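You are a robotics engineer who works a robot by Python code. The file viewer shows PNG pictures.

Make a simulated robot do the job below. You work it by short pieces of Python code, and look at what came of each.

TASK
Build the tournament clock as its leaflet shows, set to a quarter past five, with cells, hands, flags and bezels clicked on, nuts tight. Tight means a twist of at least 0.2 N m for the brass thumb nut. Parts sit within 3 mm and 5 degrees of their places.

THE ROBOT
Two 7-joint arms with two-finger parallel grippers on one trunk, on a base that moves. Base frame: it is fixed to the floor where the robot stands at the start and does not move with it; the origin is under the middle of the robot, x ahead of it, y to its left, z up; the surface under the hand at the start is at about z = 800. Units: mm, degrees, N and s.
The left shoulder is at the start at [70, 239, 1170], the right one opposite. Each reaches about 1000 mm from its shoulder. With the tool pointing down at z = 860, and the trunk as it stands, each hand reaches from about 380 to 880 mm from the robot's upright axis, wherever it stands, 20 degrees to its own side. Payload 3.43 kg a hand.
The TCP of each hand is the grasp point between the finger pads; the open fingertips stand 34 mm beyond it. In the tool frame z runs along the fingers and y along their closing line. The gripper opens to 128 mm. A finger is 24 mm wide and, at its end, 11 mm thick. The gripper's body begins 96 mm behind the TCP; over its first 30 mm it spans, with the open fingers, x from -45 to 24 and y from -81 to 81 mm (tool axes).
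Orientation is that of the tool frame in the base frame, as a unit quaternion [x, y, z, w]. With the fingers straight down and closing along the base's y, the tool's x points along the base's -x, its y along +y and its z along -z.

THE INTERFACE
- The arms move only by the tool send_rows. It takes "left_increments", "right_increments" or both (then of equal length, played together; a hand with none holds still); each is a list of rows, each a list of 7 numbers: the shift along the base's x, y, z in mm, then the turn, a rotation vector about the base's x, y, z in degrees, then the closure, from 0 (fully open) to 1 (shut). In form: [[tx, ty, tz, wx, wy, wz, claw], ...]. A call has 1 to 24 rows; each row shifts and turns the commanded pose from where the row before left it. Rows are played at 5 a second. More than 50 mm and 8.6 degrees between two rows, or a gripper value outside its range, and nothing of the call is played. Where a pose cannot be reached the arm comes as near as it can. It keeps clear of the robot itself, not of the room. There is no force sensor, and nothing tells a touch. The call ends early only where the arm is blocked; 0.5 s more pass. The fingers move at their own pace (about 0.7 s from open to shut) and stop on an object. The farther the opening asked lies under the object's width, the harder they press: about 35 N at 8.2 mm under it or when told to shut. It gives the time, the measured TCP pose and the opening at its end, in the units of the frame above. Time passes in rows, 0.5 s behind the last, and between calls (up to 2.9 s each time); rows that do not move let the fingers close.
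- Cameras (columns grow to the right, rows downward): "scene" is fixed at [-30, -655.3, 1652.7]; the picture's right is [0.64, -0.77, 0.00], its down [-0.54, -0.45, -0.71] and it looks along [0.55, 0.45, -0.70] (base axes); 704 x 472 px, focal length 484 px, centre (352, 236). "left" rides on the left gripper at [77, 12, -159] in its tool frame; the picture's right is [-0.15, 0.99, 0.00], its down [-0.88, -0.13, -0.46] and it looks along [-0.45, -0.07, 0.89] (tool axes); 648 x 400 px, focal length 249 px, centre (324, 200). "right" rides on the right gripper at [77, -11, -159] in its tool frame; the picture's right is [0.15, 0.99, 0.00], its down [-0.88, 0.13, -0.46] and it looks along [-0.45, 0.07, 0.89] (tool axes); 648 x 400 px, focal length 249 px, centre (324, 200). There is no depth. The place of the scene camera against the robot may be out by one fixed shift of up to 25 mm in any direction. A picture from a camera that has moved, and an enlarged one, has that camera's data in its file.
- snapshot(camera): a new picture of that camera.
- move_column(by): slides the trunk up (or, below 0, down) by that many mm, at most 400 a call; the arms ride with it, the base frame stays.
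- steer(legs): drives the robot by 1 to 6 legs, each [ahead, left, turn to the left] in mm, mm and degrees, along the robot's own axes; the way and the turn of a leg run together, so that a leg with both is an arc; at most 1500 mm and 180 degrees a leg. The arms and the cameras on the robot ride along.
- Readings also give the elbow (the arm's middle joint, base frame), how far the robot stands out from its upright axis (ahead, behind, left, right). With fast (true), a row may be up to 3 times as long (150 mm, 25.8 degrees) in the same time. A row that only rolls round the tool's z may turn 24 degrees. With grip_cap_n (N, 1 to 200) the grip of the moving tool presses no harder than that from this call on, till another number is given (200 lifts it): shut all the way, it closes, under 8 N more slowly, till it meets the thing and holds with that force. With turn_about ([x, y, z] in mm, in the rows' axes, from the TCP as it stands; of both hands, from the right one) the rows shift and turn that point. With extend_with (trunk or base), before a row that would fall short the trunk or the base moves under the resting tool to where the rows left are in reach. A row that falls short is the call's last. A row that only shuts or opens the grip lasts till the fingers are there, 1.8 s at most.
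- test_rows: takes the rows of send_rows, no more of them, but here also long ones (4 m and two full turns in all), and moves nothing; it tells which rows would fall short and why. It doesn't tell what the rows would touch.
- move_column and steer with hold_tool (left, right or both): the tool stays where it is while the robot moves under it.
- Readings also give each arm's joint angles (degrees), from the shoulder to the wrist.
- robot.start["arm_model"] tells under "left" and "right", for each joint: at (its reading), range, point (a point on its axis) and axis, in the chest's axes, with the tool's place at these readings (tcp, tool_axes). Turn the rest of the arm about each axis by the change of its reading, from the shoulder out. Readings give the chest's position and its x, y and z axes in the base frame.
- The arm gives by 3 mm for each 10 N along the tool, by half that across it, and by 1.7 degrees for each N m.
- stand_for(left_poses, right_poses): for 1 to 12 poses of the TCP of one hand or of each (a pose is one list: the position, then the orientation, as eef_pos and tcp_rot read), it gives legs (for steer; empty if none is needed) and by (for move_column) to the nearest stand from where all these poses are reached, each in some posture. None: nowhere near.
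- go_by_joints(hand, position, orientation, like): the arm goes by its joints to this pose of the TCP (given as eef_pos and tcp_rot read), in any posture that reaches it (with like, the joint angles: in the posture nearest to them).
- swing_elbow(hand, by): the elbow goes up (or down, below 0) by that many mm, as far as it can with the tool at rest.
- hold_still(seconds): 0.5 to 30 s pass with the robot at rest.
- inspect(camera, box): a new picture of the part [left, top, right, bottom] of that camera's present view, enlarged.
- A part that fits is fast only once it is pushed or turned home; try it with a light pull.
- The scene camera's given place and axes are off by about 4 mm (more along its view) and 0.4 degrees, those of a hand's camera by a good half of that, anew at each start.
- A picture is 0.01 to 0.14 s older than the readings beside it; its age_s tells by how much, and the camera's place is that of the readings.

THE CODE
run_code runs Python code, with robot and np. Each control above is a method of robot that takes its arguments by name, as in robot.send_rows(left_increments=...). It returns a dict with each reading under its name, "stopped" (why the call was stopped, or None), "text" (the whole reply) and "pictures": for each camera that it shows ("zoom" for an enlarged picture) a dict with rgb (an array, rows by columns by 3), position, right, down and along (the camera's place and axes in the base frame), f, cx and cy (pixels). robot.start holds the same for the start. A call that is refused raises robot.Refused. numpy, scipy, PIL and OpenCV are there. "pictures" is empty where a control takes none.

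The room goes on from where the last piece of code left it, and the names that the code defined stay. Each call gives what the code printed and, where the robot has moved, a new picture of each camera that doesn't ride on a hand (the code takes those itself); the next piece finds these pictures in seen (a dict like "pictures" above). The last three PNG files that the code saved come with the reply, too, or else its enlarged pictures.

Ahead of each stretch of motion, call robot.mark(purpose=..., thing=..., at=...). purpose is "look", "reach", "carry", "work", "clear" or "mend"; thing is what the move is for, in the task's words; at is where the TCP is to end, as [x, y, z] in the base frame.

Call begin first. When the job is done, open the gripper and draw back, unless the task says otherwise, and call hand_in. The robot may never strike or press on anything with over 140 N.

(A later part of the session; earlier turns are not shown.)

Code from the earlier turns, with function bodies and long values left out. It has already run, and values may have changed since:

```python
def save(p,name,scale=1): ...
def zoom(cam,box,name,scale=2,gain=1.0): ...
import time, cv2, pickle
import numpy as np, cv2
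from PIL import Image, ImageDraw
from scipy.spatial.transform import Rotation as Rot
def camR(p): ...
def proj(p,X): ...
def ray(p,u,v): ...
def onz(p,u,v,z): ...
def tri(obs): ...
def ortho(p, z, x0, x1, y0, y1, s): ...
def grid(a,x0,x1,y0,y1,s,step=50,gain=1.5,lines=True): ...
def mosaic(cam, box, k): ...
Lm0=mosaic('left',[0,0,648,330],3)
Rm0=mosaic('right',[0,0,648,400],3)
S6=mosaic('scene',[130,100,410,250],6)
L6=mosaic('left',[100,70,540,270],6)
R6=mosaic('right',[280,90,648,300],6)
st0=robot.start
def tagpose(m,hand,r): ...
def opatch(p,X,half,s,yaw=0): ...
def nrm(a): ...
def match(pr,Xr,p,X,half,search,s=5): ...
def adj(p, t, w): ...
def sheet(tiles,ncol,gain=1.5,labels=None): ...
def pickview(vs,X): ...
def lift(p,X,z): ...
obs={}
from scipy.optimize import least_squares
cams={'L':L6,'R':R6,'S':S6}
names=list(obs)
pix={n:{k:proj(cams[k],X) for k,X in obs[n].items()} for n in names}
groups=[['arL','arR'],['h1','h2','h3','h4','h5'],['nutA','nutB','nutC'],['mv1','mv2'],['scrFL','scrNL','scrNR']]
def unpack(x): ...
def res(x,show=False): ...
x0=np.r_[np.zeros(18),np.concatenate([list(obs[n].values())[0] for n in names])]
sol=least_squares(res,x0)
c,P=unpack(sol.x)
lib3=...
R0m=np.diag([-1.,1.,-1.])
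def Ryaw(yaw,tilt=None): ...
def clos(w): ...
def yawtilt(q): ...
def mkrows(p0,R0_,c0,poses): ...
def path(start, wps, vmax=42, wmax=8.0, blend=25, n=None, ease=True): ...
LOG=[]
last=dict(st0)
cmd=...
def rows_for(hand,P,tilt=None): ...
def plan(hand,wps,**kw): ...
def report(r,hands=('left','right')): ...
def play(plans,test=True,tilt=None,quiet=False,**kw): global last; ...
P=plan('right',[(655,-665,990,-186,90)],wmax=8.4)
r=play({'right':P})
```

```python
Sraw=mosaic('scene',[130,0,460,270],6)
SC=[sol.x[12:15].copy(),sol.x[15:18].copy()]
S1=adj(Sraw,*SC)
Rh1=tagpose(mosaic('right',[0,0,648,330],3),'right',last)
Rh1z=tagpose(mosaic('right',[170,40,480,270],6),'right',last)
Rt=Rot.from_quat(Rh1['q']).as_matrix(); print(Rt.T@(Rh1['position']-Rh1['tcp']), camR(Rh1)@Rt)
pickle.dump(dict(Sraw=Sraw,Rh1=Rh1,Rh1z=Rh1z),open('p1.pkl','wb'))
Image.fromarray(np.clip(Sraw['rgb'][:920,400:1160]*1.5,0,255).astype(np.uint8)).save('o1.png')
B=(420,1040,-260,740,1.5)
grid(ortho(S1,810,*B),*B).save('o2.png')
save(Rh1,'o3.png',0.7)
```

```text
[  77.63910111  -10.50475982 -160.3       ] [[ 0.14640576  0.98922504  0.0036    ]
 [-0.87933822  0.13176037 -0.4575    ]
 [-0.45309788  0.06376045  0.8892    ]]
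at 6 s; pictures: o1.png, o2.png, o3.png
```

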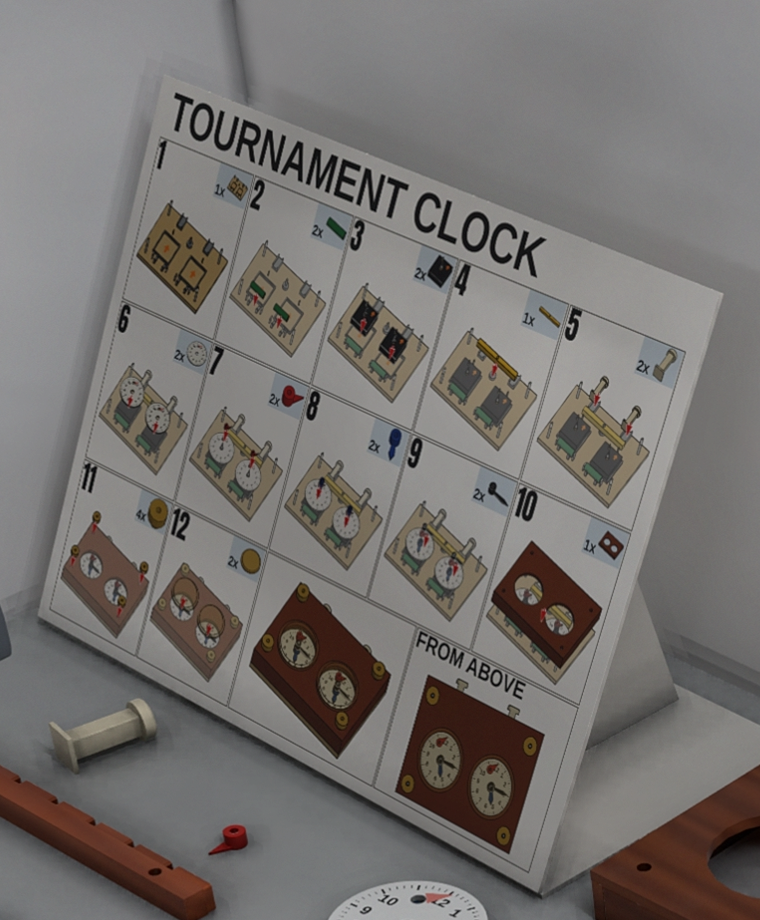

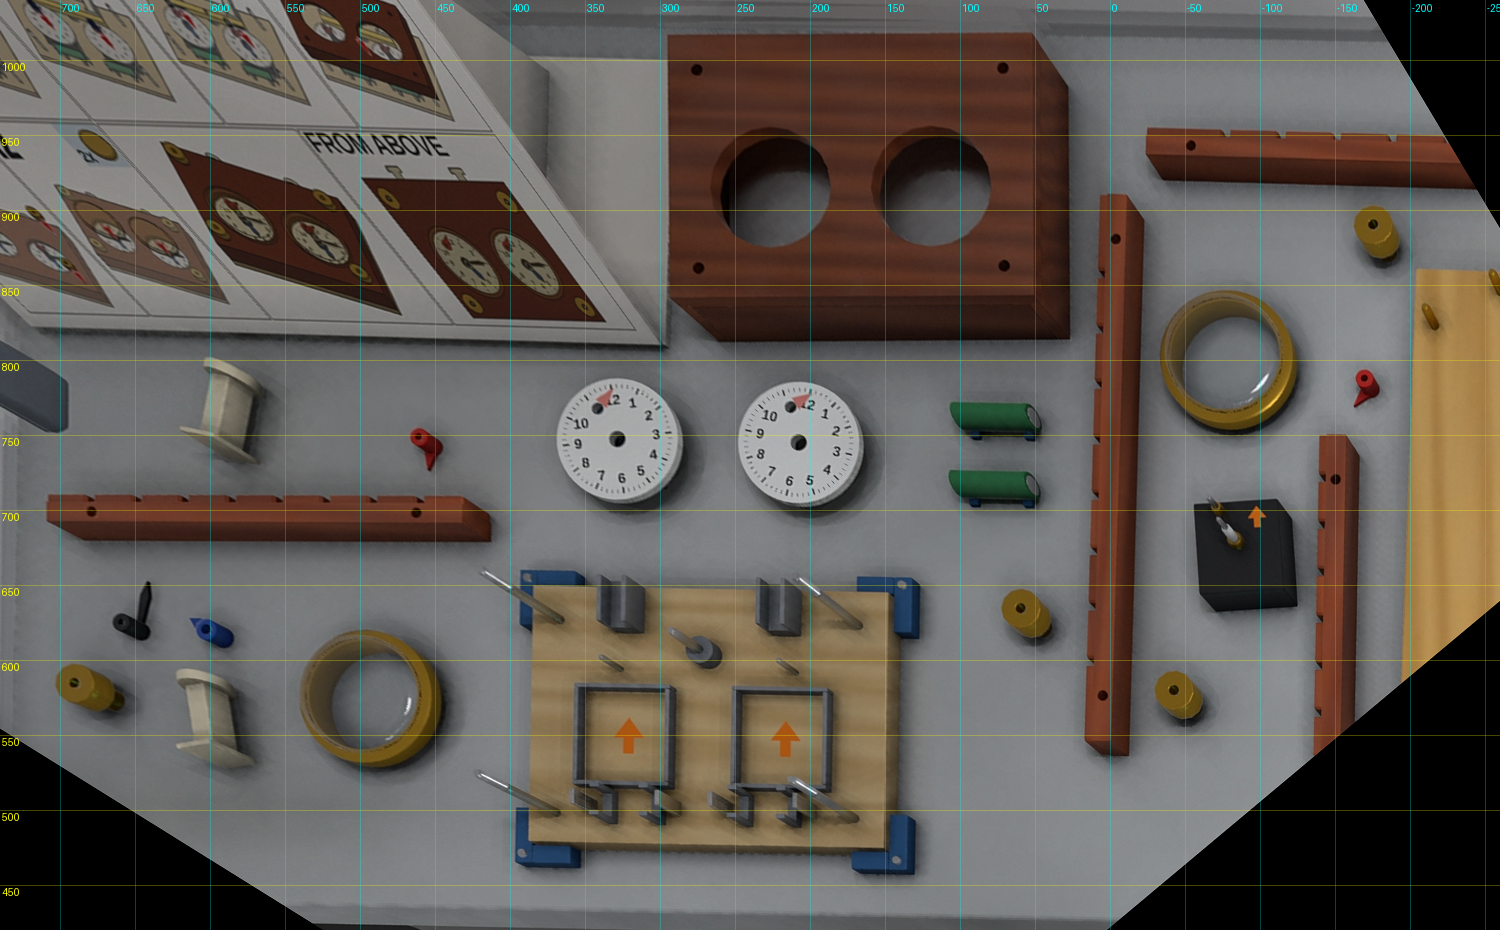

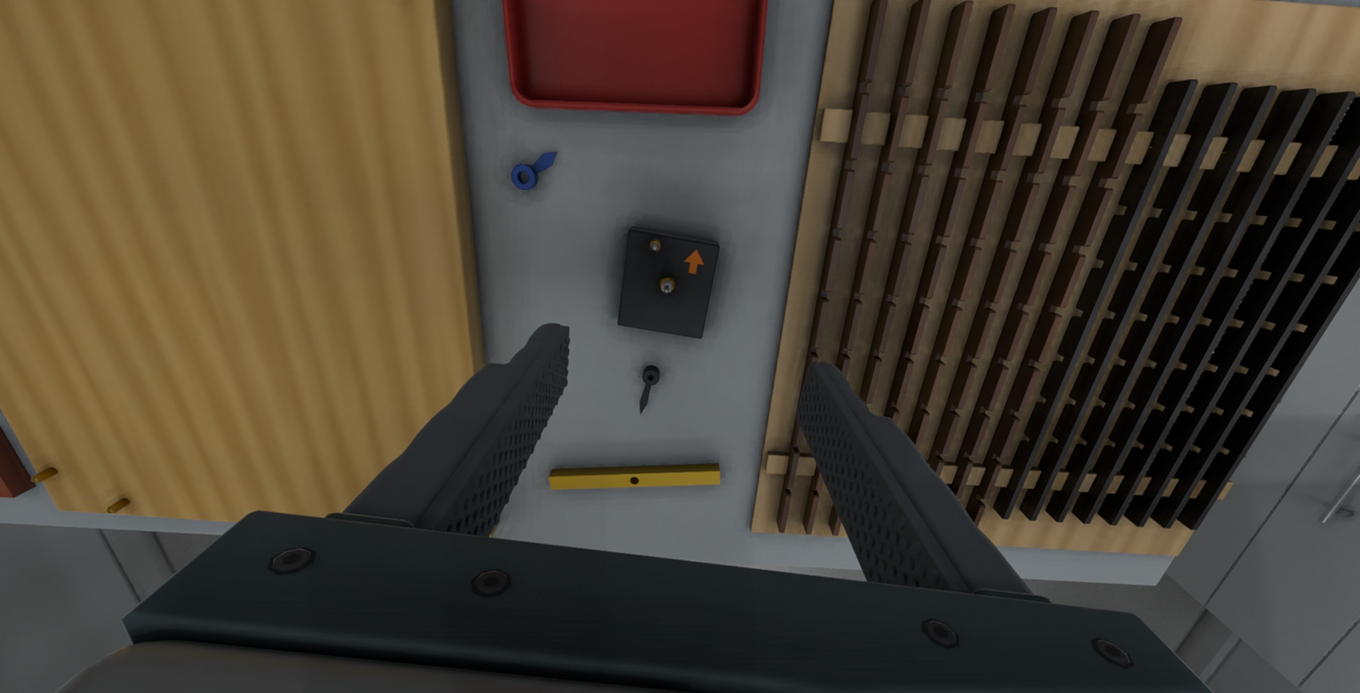

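```python
def nomcam(hand):
    s=1 if hand=='left' else -1
    r=np.array([-0.15*s,0.99,0]); d=np.array([-0.88,-0.13*s,-0.46]); a=np.array([-0.45,-0.07*s,0.89])
    return np.array([77,12 if s==1 else -11,-159.]),np.array([r,d,a])
Ln=robot.snapshot(camera='left')['pictures']['left']
print(L6['position'],Ln['position']); print(camR(L6)); print(camR(Ln))
for m in (R6,Rh1):
    t,Rc=nomcam('right'); Rt=Rot.from_quat(m['q']).as_matrix(); print(m['position']-Rt@t, m['tcp'])
print('cmd delta',np.array([655,-665,990])-R6['tcp'])
print(np.degrees((Rot.from_matrix(camR(Rh1).T)*Rot.from_matrix(camR(R6).T).inv()).as_rotvec()))
src=np.float32([[163,75],[723,293],[541,893],[39,617]])+np.float32([400,0])
W_,H_=2400,2000
Hh=cv2.getPerspectiveTransform(src,np.float32([[0,0],[W_,0],[W_,H_],[0,H_]]))
LF=cv2.warpPerspective(Sraw['rgb'],Hh,(W_,H_),flags=cv2.INTER_CUBIC)
LF=np.clip(LF*1.7,0,255).astype(np.uint8)
Image.fromarray(LF[200:820,950:]).save('o1.png'); Image.fromarray(LF[780:1400,950:]).save('o2.png'); Image.fromarray(LF[1350:,950:]).save('o3.png')
```

```text
[ 441.8  348.5 1270.2] [ 441.8  347.1 1271.3]
[[ 0.1467  0.9892 -0.0012]
 [ 0.8809 -0.1301  0.455 ]
 [ 0.4499 -0.0679 -0.8905]]
[[ 0.1447  0.9895 -0.001 ]
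 [ 0.8822 -0.1286  0.4529]
 [ 0.448  -0.0664 -0.8916]]
[ 499.14150795 -155.76498701 1127.37148197] [ 497.9 -153.  1128. ]
[ 656.78645748 -668.05657945  991.1       ] [ 656.2 -667.5  989.8]
cmd delta [ 157.1 -512.  -138. ]
[  0.33614203  -0.27745558 174.27765318]
at 6 s; pictures: o1.png, o2.png, o3.png
```

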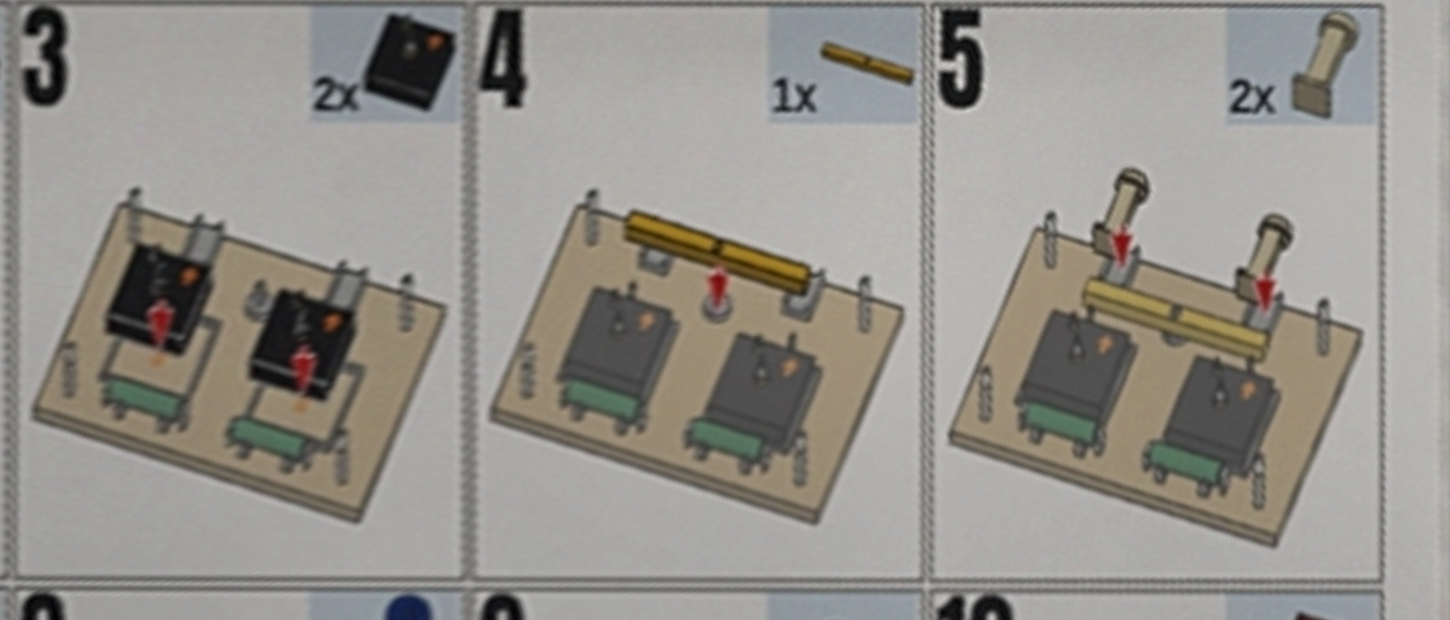

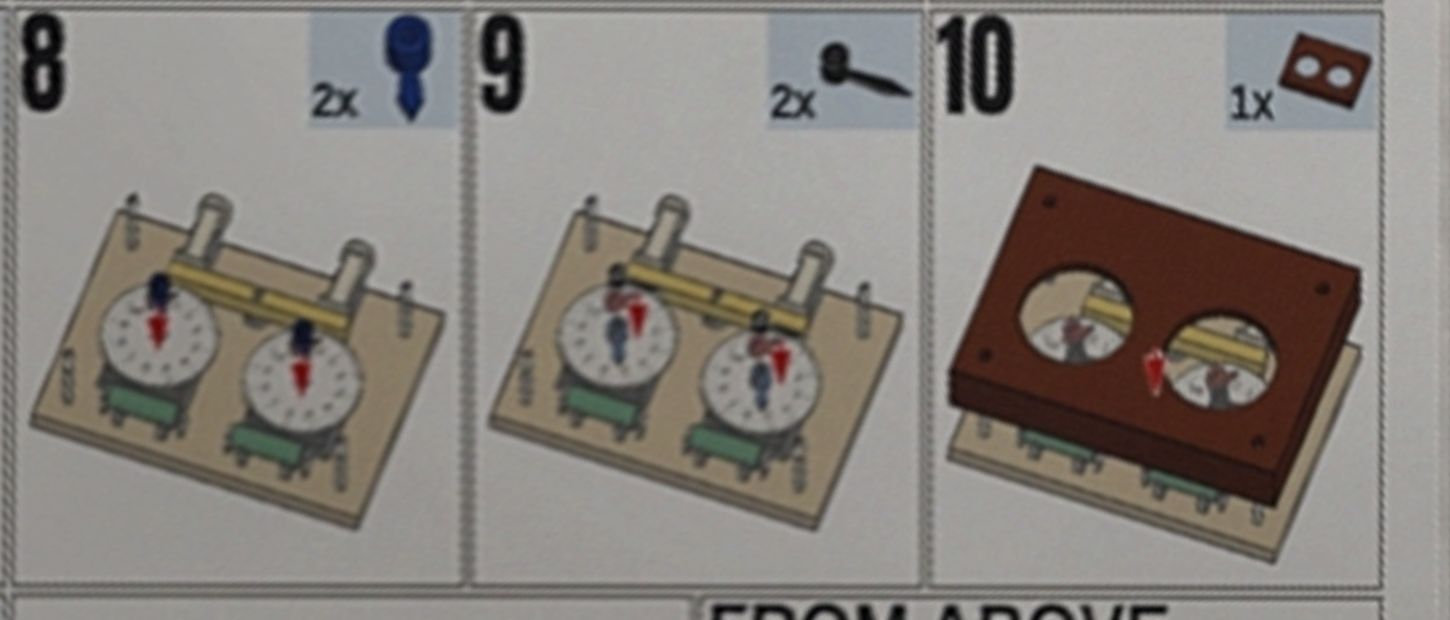

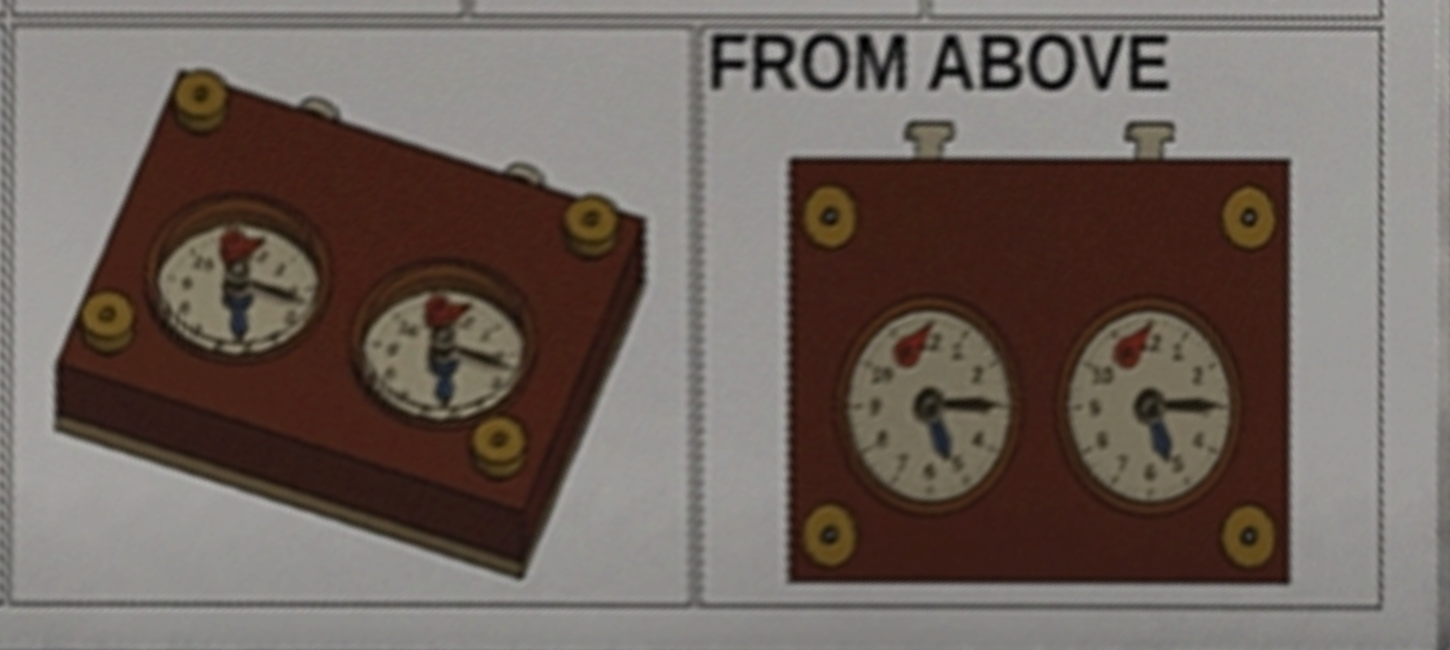

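```python
def vpatch(p,X,half,s=8):
    # view square to the line of sight, s px/mm at X, up = +z
    o=np.array(p['position']); X=np.array(X,float); a=(X-o)/np.linalg.norm(X-o); r=np.cross(a,[0,0,1.]); r/=np.linalg.norm(r); d=np.cross(a,r)
    hw,hh=(half,half) if np.isscalar(half) else half
    gu=(np.arange(int(2*hw*s))-hw*s)/s; gv=(np.arange(int(2*hh*s))-hh*s)/s
    U,Vv=np.meshgrid(gu,gv); P=X+U[...,None]*r+Vv[...,None]*d; uv=proj(p,P)-.5
    return cv2.remap(p['rgb'],uv[...,0].astype(np.float32),uv[...,1].astype(np.float32),cv2.INTER_CUBIC)
Lc=adj(L6,sol.x[0:3],sol.x[3:6]); Rc=adj(R6,sol.x[6:9],sol.x[9:12]); Rc3=adj(Rm0,sol.x[6:9],sol.x[9:12]); Lc3=adj(Lm0,sol.x[0:3],sol.x[3:6])
tiles=[vpatch(S1,[738,78,808],(50,38),5),vpatch(Lc,[745,85,808],(50,38),5),vpatch(Rc,[738,78,808],(50,38),5),
vpatch(S1,[743,323,808],(50,38),5),vpatch(Rc,[743,323,808],(50,38),5),vpatch(S1,[741,205,808],(50,38),5),
vpatch(S1,[575,490,808],(50,38),5),vpatch(Rc,[575,490,808],(50,38),5),vpatch(S1,[797,-80,808],(50,38),5)]
sheet(tiles,3,1.6).save('o1.png')
tiles=[vpatch(S1,[672,-85,818],(50,38),5),vpatch(Lc3,[672,-85,818],(50,38),5),vpatch(Rc3,[672,-672,818],(50,38),5),
vpatch(S1,[563,600,810],(50,38),5),vpatch(Lc,[563,600,810],(50,38),5),vpatch(Rc,[768,590,810],(50,38),5),
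vpatch(S1,[620,625,805],(50,38),5),vpatch(Lc,[620,625,805],(50,38),5),vpatch(S1,[768,590,810],(50,38),5)]
sheet(tiles,3,1.6).save('o2.png')
tiles=[vpatch(S1,[883,-175,810],(25,19),10),vpatch(S1,[783,-168,805],(25,19),10),vpatch(S1,[745,455,805],(25,19),10),
vpatch(S1,[680,-82,828],(25,19),10),vpatch(Lc3,[680,-82,828],(25,19),10),vpatch(Rc3,[660,-660,828],(25,19),10),
vpatch(S1,[495,368,850],(25,19),10),vpatch(Rc,[495,368,850],(25,19),10),vpatch(Rc,[500,319,820],(25,19),10)]
sheet(tiles,3,1.6).save('o3.png')
```

```text
at 6 s; pictures: o1.png, o2.png, o3.png
```

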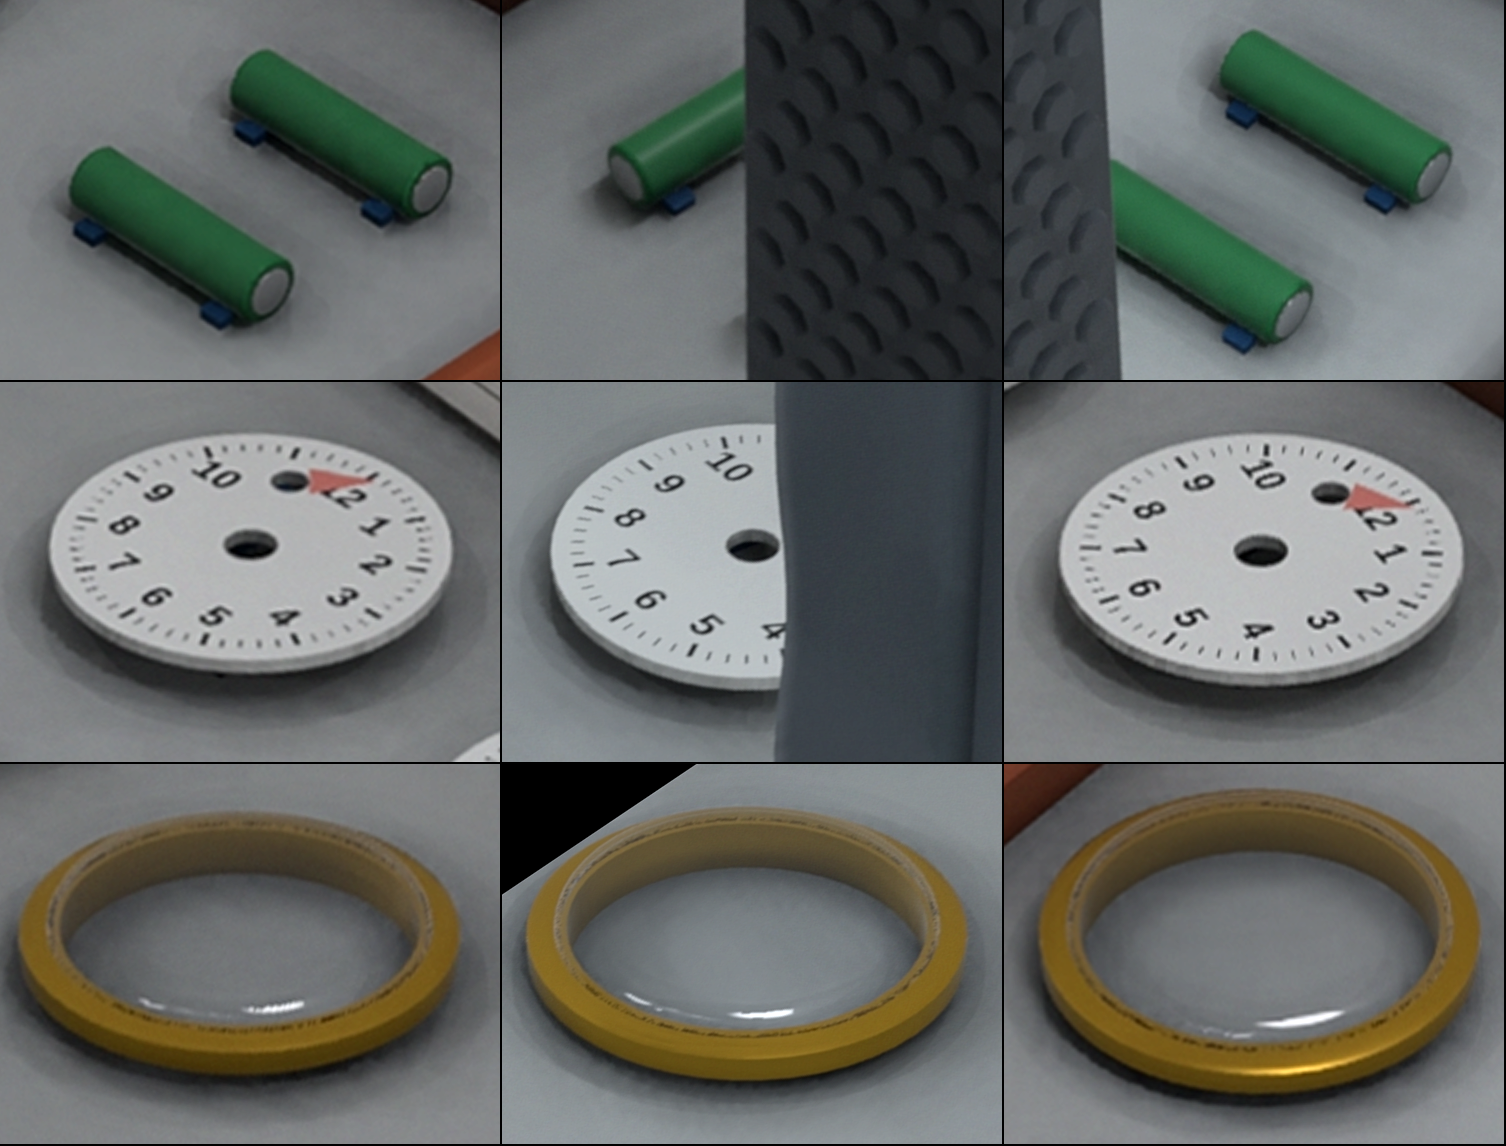

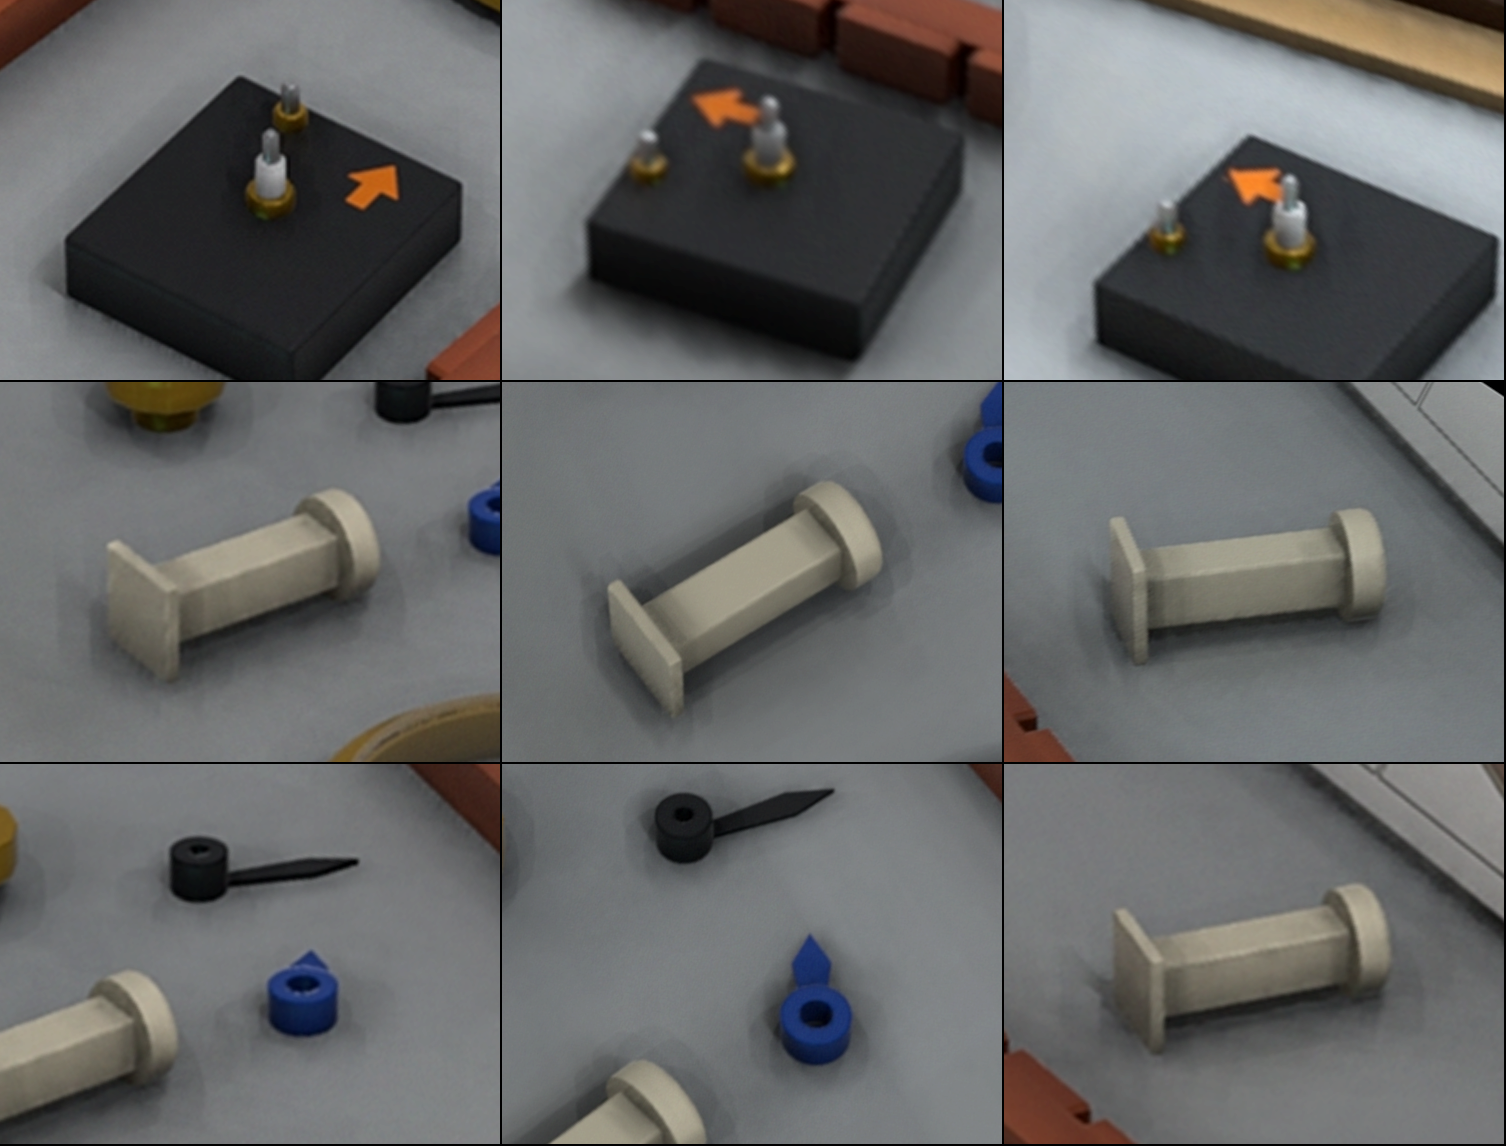

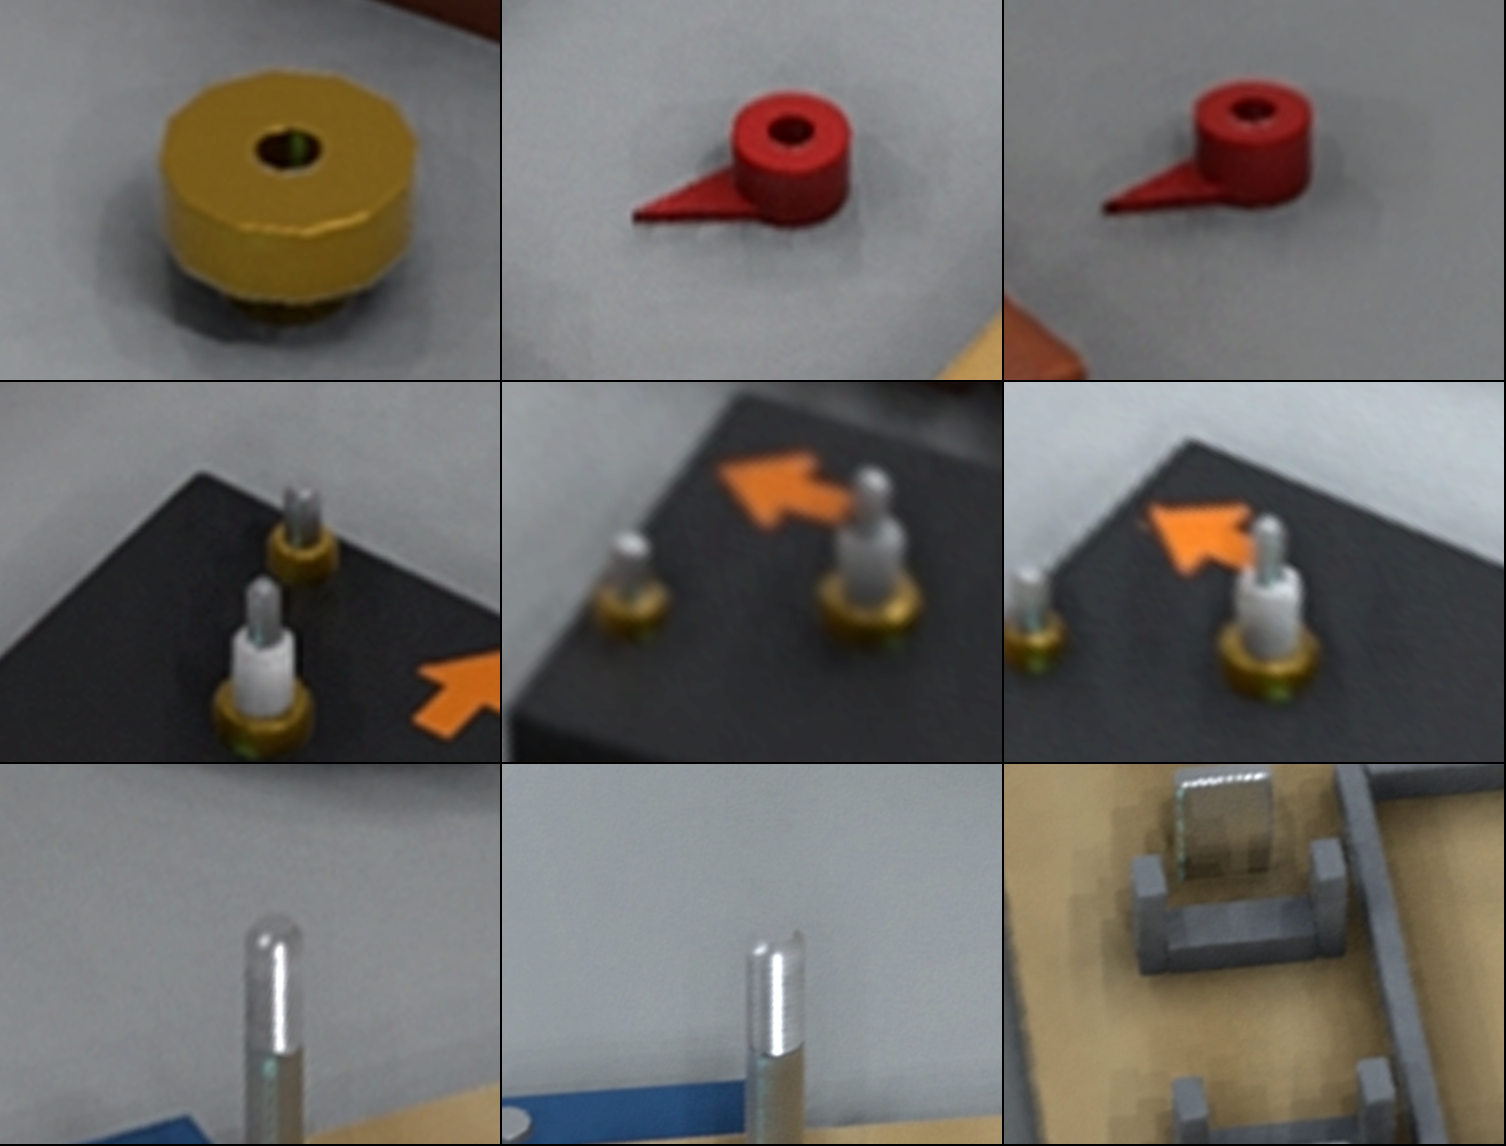

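```python
lib4=r'''
from scipy.optimize import least_squares
from scipy.ndimage import map_coordinates
def seg(a,b,step=1.5,trim=0.7):
    a=np.array(a,float); b=np.array(b,float); L=np.linalg.norm(b-a); t=(b-a)/L
    n=step if isinstance(step,int) else 6
    s=np.linspace(trim,L-trim,n); return a+s[:,None]*t, np.tile(t,(n,1))
def circ(c,r,a0=0,a1=360,n=36):
    a=np.radians(np.linspace(a0,a1,n,endpoint=False)+(a1-a0)/n/2)
    return np.array(c,float)+r*np.stack([np.cos(a),np.sin(a),0*a],1), np.stack([-np.sin(a),np.cos(a),0*a],1)
def azim(p,c):
    d=np.array(c[:2])-np.array(p['position'][:2]); return np.degrees(np.arctan2(d[1],d[0]))
def sil(p,c,r,z0,z1,n=6):
    a=np.radians(azim(p,c)); d=np.linalg.norm(np.array(c[:2])-np.array(p['position'][:2])); b=np.arccos(np.clip(-r/d,-1,1))
    return cat([seg([c[0]+r*np.cos(a+s*b),c[1]+r*np.sin(a+s*b),z0],[c[0]+r*np.cos(a+s*b),c[1]+r*np.sin(a+s*b),z1],n,0.2) for s in (1,-1)])
def dome(p,c,r,n=8):
    c=np.array(c,float); a=c-np.array(p['position']); a/=np.linalg.norm(a); rr=np.cross(a,[0,0,1.]); rr/=np.linalg.norm(rr); up=np.cross(rr,a)
    t=np.linspace(.15,np.pi-.15,n)[:,None]
    return c+r*(np.cos(t)*rr+np.sin(t)*up), -np.sin(t)*rr+np.cos(t)*up
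def cat(l): return np.vstack([a for a,b in l]),np.vstack([b for a,b in l])
def poly(pts,n=6,closed=True,trim=0.7):
    m=len(pts); return cat([seg(pts[i],pts[(i+1)%m],n,trim) for i in range(m if closed else m-1)])
def rect(x0,x1,y0,y1,z,n=6,trim=0.7): return poly([[x0,y0,z],[x1,y0,z],[x1,y1,z],[x0,y1,z]],n,trim=trim)
def Rz(a): return Rot.from_euler('z',a,degrees=True).as_matrix()
def place(PT,o,yaw):
    R=Rz(yaw); return PT[0]@R.T+np.array(o,float), PT[1]@R.T
def blurred(p):
    if '_b' not in p: p['_b']=cv2.GaussianBlur(np.log(p['rgb'].astype(np.float32)+12),(0,0),0.9)
    return p['_b']
def findedges(p,P,T,search,img=None):
    uv=proj(p,P); tt=proj(p,P+0.05*T)-uv; tt/=np.linalg.norm(tt,axis=1)[:,None]+1e-12; n=np.stack([-tt[:,1],tt[:,0]],1)
    sc=p['f']/((P-np.array(p['position']))@np.array(p['along']))
    R=max(2.0,search*sc.mean()); s=np.arange(-np.ceil(R)-1,np.ceil(R)+1.01,0.5)
    im=blurred(p) if img is None else img; prof=0
    for o in (-1.,0,1.):
        Q=uv[:,None]+s[None,:,None]*n[:,None]+o*tt[:,None]-.5
        prof=prof+cv2.remap(im,Q[...,0].astype(np.float32),Q[...,1].astype(np.float32),cv2.INTER_LINEAR,borderMode=cv2.BORDER_REPLICATE)/3
    if prof.ndim==2: prof=prof[...,None]
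    prof=np.exp(prof); prof=prof/prof.mean(axis=(1,2),keepdims=True)
    g=np.linalg.norm(prof[:,2:]-prof[:,:-2],axis=2); s=s[1:-1]
    pk=np.zeros_like(g); pk[:,1:-1]=np.where((g[:,1:-1]>=g[:,:-2])&(g[:,1:-1]>=g[:,2:]),g[:,1:-1],0)
    k=(pk*np.exp(-.5*(s/(R*.7))**2)).argmax(1).clip(1,len(s)-2); i=np.arange(len(P))
    a,b,c=g[i,k-1],g[i,k],g[i,k+1]; den=a-2*b+c; d=np.where(den<0,.5*(a-c)/np.where(den<0,den,-1),0).clip(-1,1)
    off=s[k]+.5*d
    h,w=im.shape[:2]; ok=(uv[:,0]>3)&(uv[:,0]<w-3)&(uv[:,1]>3)&(uv[:,1]<h-3)
    return uv+off[:,None]*n,n,sc,np.clip(pk[i,k]/0.08,0,1)*ok
def efit(model,x0,views,searches=(2,1,.6),prior=None,camfn=None,fs=0.15,verbose=True):
    x=np.array(x0,float); x0=x.copy()
    cf=camfn or (lambda x,i,p:p)
    for p in views: blurred(p)
    for se in searches:
        E=[findedges(cf(x,i,p),*model(x,cf(x,i,p)),se) for i,p in enumerate(views)]
        def rs(x,pri=True):
            r=[]
            for i,(p,(e,n,sc,w)) in enumerate(zip(views,E)):
                q=cf(x,i,p); r.append(((proj(q,model(x,q)[0])-e)*n).sum(1)/sc*w)
            if pri and prior is not None: r.append((x-x0)/np.array(prior)*fs)
            return np.concatenate(r)
        x=least_squares(rs,x,loss='cauchy',f_scale=max(fs,se/4),max_nfev=30,x_scale=1.0,diff_step=None).x
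    r=rs(x,False); w=np.concatenate([e[3] for e in E])
    if verbose: print('fit: n=%d used=%d inl(<.2)=%d med=%.2f'%(len(r),(w>.3).sum(),((np.abs(r)<.2)&(w>.3)).sum(),np.median(np.abs(r[w>.3]))))
    return x
def tile(p,X,half,s=8,pts=None,mode='v',gain=1.6,yaw=0,pts2=None):
    X=np.array(X,float); o=np.array(p['position'],float)
    hw,hh=(half,half) if np.isscalar(half) else half
    if mode=='v':
        a=(X-o)/np.linalg.norm(X-o); r=np.cross(a,[0,0,1.]); r/=np.linalg.norm(r); d=np.cross(a,r)
    else:
        r=Rz(yaw)@np.array([0,-1.,0]); d=Rz(yaw)@np.array([-1.,0,0]); a=np.array([0,0,-1.])
    gu=(np.arange(int(2*hw*s))-hw*s)/s; gv=(np.arange(int(2*hh*s))-hh*s)/s
    U,Vv=np.meshgrid(gu,gv); uv=proj(p,X+U[...,None]*r+Vv[...,None]*d)-.5
    im=cv2.remap(p['rgb'],uv[...,0].astype(np.float32),uv[...,1].astype(np.float32),cv2.INTER_CUBIC)
    im=np.ascontiguousarray(np.clip(im.astype(float)*gain,0,255).astype(np.uint8))
    for PP,col in ((pts,(255,0,255)),(pts2,(0,255,255))):
        if PP is None: continue
        D=np.atleast_2d(PP)-o; Q=o+D*(((X-o)@a)/(D@a))[:,None]-X
        for u,v in zip((Q@r+hw)*s,(Q@d+hh)*s):
            if -5<u<im.shape[1]+5 and -5<v<im.shape[0]+5: cv2.circle(im,(int(round(u*16)),int(round(v*16))),18,col,-1,cv2.LINE_AA,4)
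    def back(u,v): return (p,*proj(p,X+(u/s-hw)*r+(v/s-hh)*d))
    tile.back=back
    return im
'''
open('lib4.py','w').write(lib4); exec(lib4)
def o2(raw,cor,u,v): return (cor,*proj(raw,[680-v/4,430-u/4,818]))
Sc=adj(S6,*SC)
pts={'frL_FL':((371,463),(325,400),(292,396)),'frL_NL':((364,731),(320,666),(288,664)),'frR_FL':((789,473),(738,407),(714,404)),
'clipN':((419,806),(407,754),(347,752)),'clipF':((421,733),(409,679),(349,678)),'cont':((361,761),(362,714),(289,713)),
'studNL':((113,704),(250,713),(46,707)),'studFL':((130,169),(260,157),(48,145)),'pin':((629,326),(672,288),(564,282)),'stopL':((442,394),(428,341),(367,336)),
'chanL_far':((432,175),(417,124),(354,114)),'cornerFL':((263,202),(194,137),(178,128)),'cornerNL':((246,881),(181,805),(168,807)),'boss':((698,373),(660,313),(626,308))}
yaw0=np.degrees(np.arctan2(-(547.9-545.7),319.0-215.3)); print(yaw0)
O0=np.array([546.8,267.15,811.4])
for n,(s_,l_,r_) in pts.items():
    X,e=tri([o2(S6,Sc,*s_),o2(L6,Lc,*l_),o2(R6,Rc,*r_)]); print(n,np.round(X,1),np.round(Rz(-yaw0)@(X-O0),1),np.round(e,2))
```

```text
-1.215350136418716
frL_FL [580.5 349.9 815.8] [31.9 83.4  4.4] [0.08 0.04 0.04]
frL_NL [513.7 351.3 815.6] [-34.9  83.4   4.2] [0.04 0.25 0.21]
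frR_FL [578.6 245.8 815.6] [ 32.2 -20.7   4.2] [0.15 0.12 0.04]
clipN [490.9 329.6 822.3] [-57.3  61.3  10.9] [0.21 0.39 0.19]
clipF [509.1 329.2 822.2] [-39.   61.2  10.8] [0.03 0.03 0.05]
cont [500.2 340.8 824.9] [-48.1  72.7  13.5] [0.23 0.17 0.07]
studNL [497.  367.4 851.6] [-51.9  99.2  40.2] [0.45 0.16 0.47]
studFL [625.5 364.9 852. ] [76.6 99.4 40.6] [0.54 0.32 0.27]
pin [601.8 265.8 833.5] [55.  -0.2 22.1] [0.1  0.08 0.09]
stopL [592.9 324.3 822.5] [44.9 58.1 11.1] [0.05 0.03 0.07]
chanL_far [646.9 326.9 822.7] [98.8 61.9 11.3] [0.05 0.19 0.15]
cornerFL [649.1 383.1 811.1] [ 99.8 118.1  -0.3] [0.15 0.18 0.06]
cornerNL [479.  386.8 810.6] [-70.3 118.2  -0.8] [0.16 0.12 0.07]
boss [601.6 265.8 817.8] [54.8 -0.2  6.4] [0.3  0.2  0.25]
at 6 s; pictures: none, as the robot has not moved
```

```python
PN=dict(ox=545.5,oy=267.2,oz=811.1,yaw=-1.2, fy=52,fxo=33.5,fyo=31.4,fw=3,fh=4.6, x0=-68.7,x1=101.3,py=118.1,
        clx=-46.8,cly=16,clw=3,clo=10.6,clt=3,clh=11.1, coy=28,cot=1.2,cow=5,coh=13.8,
        sx0=-50.5,sx1=78,sy=99.3,sr=2.9,sh=40.7, px=56.3,pr=3,ph=22.3,br=9,bh=6.6, stx=46.2,sty=58,str_=2,sth=11.3,
        chx0=70.5,chx1=100.3,chy=52,cho=9.8,chw=3,chh=11.5)
PK=list(PN)
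def platemodel(x,p,parts=('edge','frame','clip','stud','pin','chan','stop'),sides=(1,-1)):
    g=dict(zip(PK,x)); o=np.array([g['ox'],g['oy'],g['oz']]); L=[]
    pl=dict(position=Rz(-g['yaw'])@(np.array(p['position'])-o))
    if 'edge' in parts: L.append(rect(g['x0'],g['x1'],-g['py'],g['py'],0,20,3))
    for s in sides:
        c=s*g['fy']
        if 'frame' in parts:
            L.append(rect(-g['fxo'],g['fxo'],c-g['fyo'],c+g['fyo'],g['fh'],10,4)); L.append(rect(-g['fxo']+g['fw'],g['fxo']-g['fw'],c-g['fyo']+g['fw'],c+g['fyo']-g['fw'],g['fh'],10,4))
        if 'clip' in parts:
            for k in (1,-1):
                for j in (1,-1):
                    L.append(rect(g['clx']+j*g['clo'],g['clx']+j*(g['clo']-g['clt']),c+k*g['cly']-g['clw'],c+k*g['cly']+g['clw'],g['clh'],2,1))
                L.append(rect(g['clx']-g['cow'],g['clx']+g['cow'],c+k*g['coy']-g['cot'],c+k*g['coy']+g['cot'],g['coh'],2,.8))
        if 'stud' in parts:
            for sx in (g['sx0'],g['sx1']):
                L.append(sil(pl,[sx,s*g['sy']],g['sr'],2,g['sh']-1,10)); L.append(dome(pl,[sx,s*g['sy'],g['sh']],g['sr']))
        if 'stop' in parts:
            L.append(sil(pl,[g['stx'],s*g['sty']],g['str_'],1,g['sth'],3)); L.append(dome(pl,[g['stx'],s*g['sty'],g['sth']],g['str_'],5))
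        if 'chan' in parts:
            for k in (1,-1): L.append(rect(g['chx0'],g['chx1'],s*g['chy']+k*g['cho'],s*g['chy']+k*(g['cho']-g['chw']),g['chh'],4,1))
    if 'pin' in parts:
        L.append(sil(pl,[g['px'],0],g['pr'],g['bh']+1,g['ph'],5)); L.append(dome(pl,[g['px'],0,g['ph']],g['pr'])); L.append(circ([g['px'],0,g['bh']],g['br'],n=24))
    return place(cat(L),o,g['yaw'])
xp=efit(platemodel,list(PN.values()),[Lc,Rc,S1],searches=(1.2,.8,.5),prior=[1.0]*len(PK))
print({k:round(float(v),2) for k,v in zip(PK,xp)})
for nm,p in (('o1.png',Lc),('o2.png',Rc)):
    Image.fromarray(tile(p,[562,300,815],(100,92),6,platemodel(xp,p)[0],'o')).save(nm)
```

```text
fit: n=1728 used=1545 inl(<.2)=1325 med=0.07
{'ox': 545.53, 'oy': 266.97, 'oz': 810.85, 'yaw': -1.13, 'fy': 52.21, 'fxo': 33.51, 'fyo': 31.55, 'fw': 2.66, 'fh': 5.1, 'x0': -69.23, 'x1': 101.17, 'py': 118.34, 'clx': -47.64, 'cly': 16.08, 'clw': 4.09, 'clo': 10.19, 'clt': 2.82, 'clh': 11.83, 'coy': 27.36, 'cot': 1.17, 'cow': 5.09, 'coh': 14.36, 'sx0': -50.25, 'sx1': 78.24, 'sy': 99.41, 'sr': 2.98, 'sh': 40.23, 'px': 56.16, 'pr': 2.96, 'ph': 21.01, 'br': 8.99, 'bh': 6.5, 'stx': 46.13, 'sty': 58.23, 'str_': 1.99, 'sth': 10.79, 'chx0': 69.99, 'chx1': 100.08, 'chy': 52.2, 'cho': 9.44, 'chw': 2.78, 'chh': 12.18}
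at 6 s; pictures: o1.png, o2.png
```

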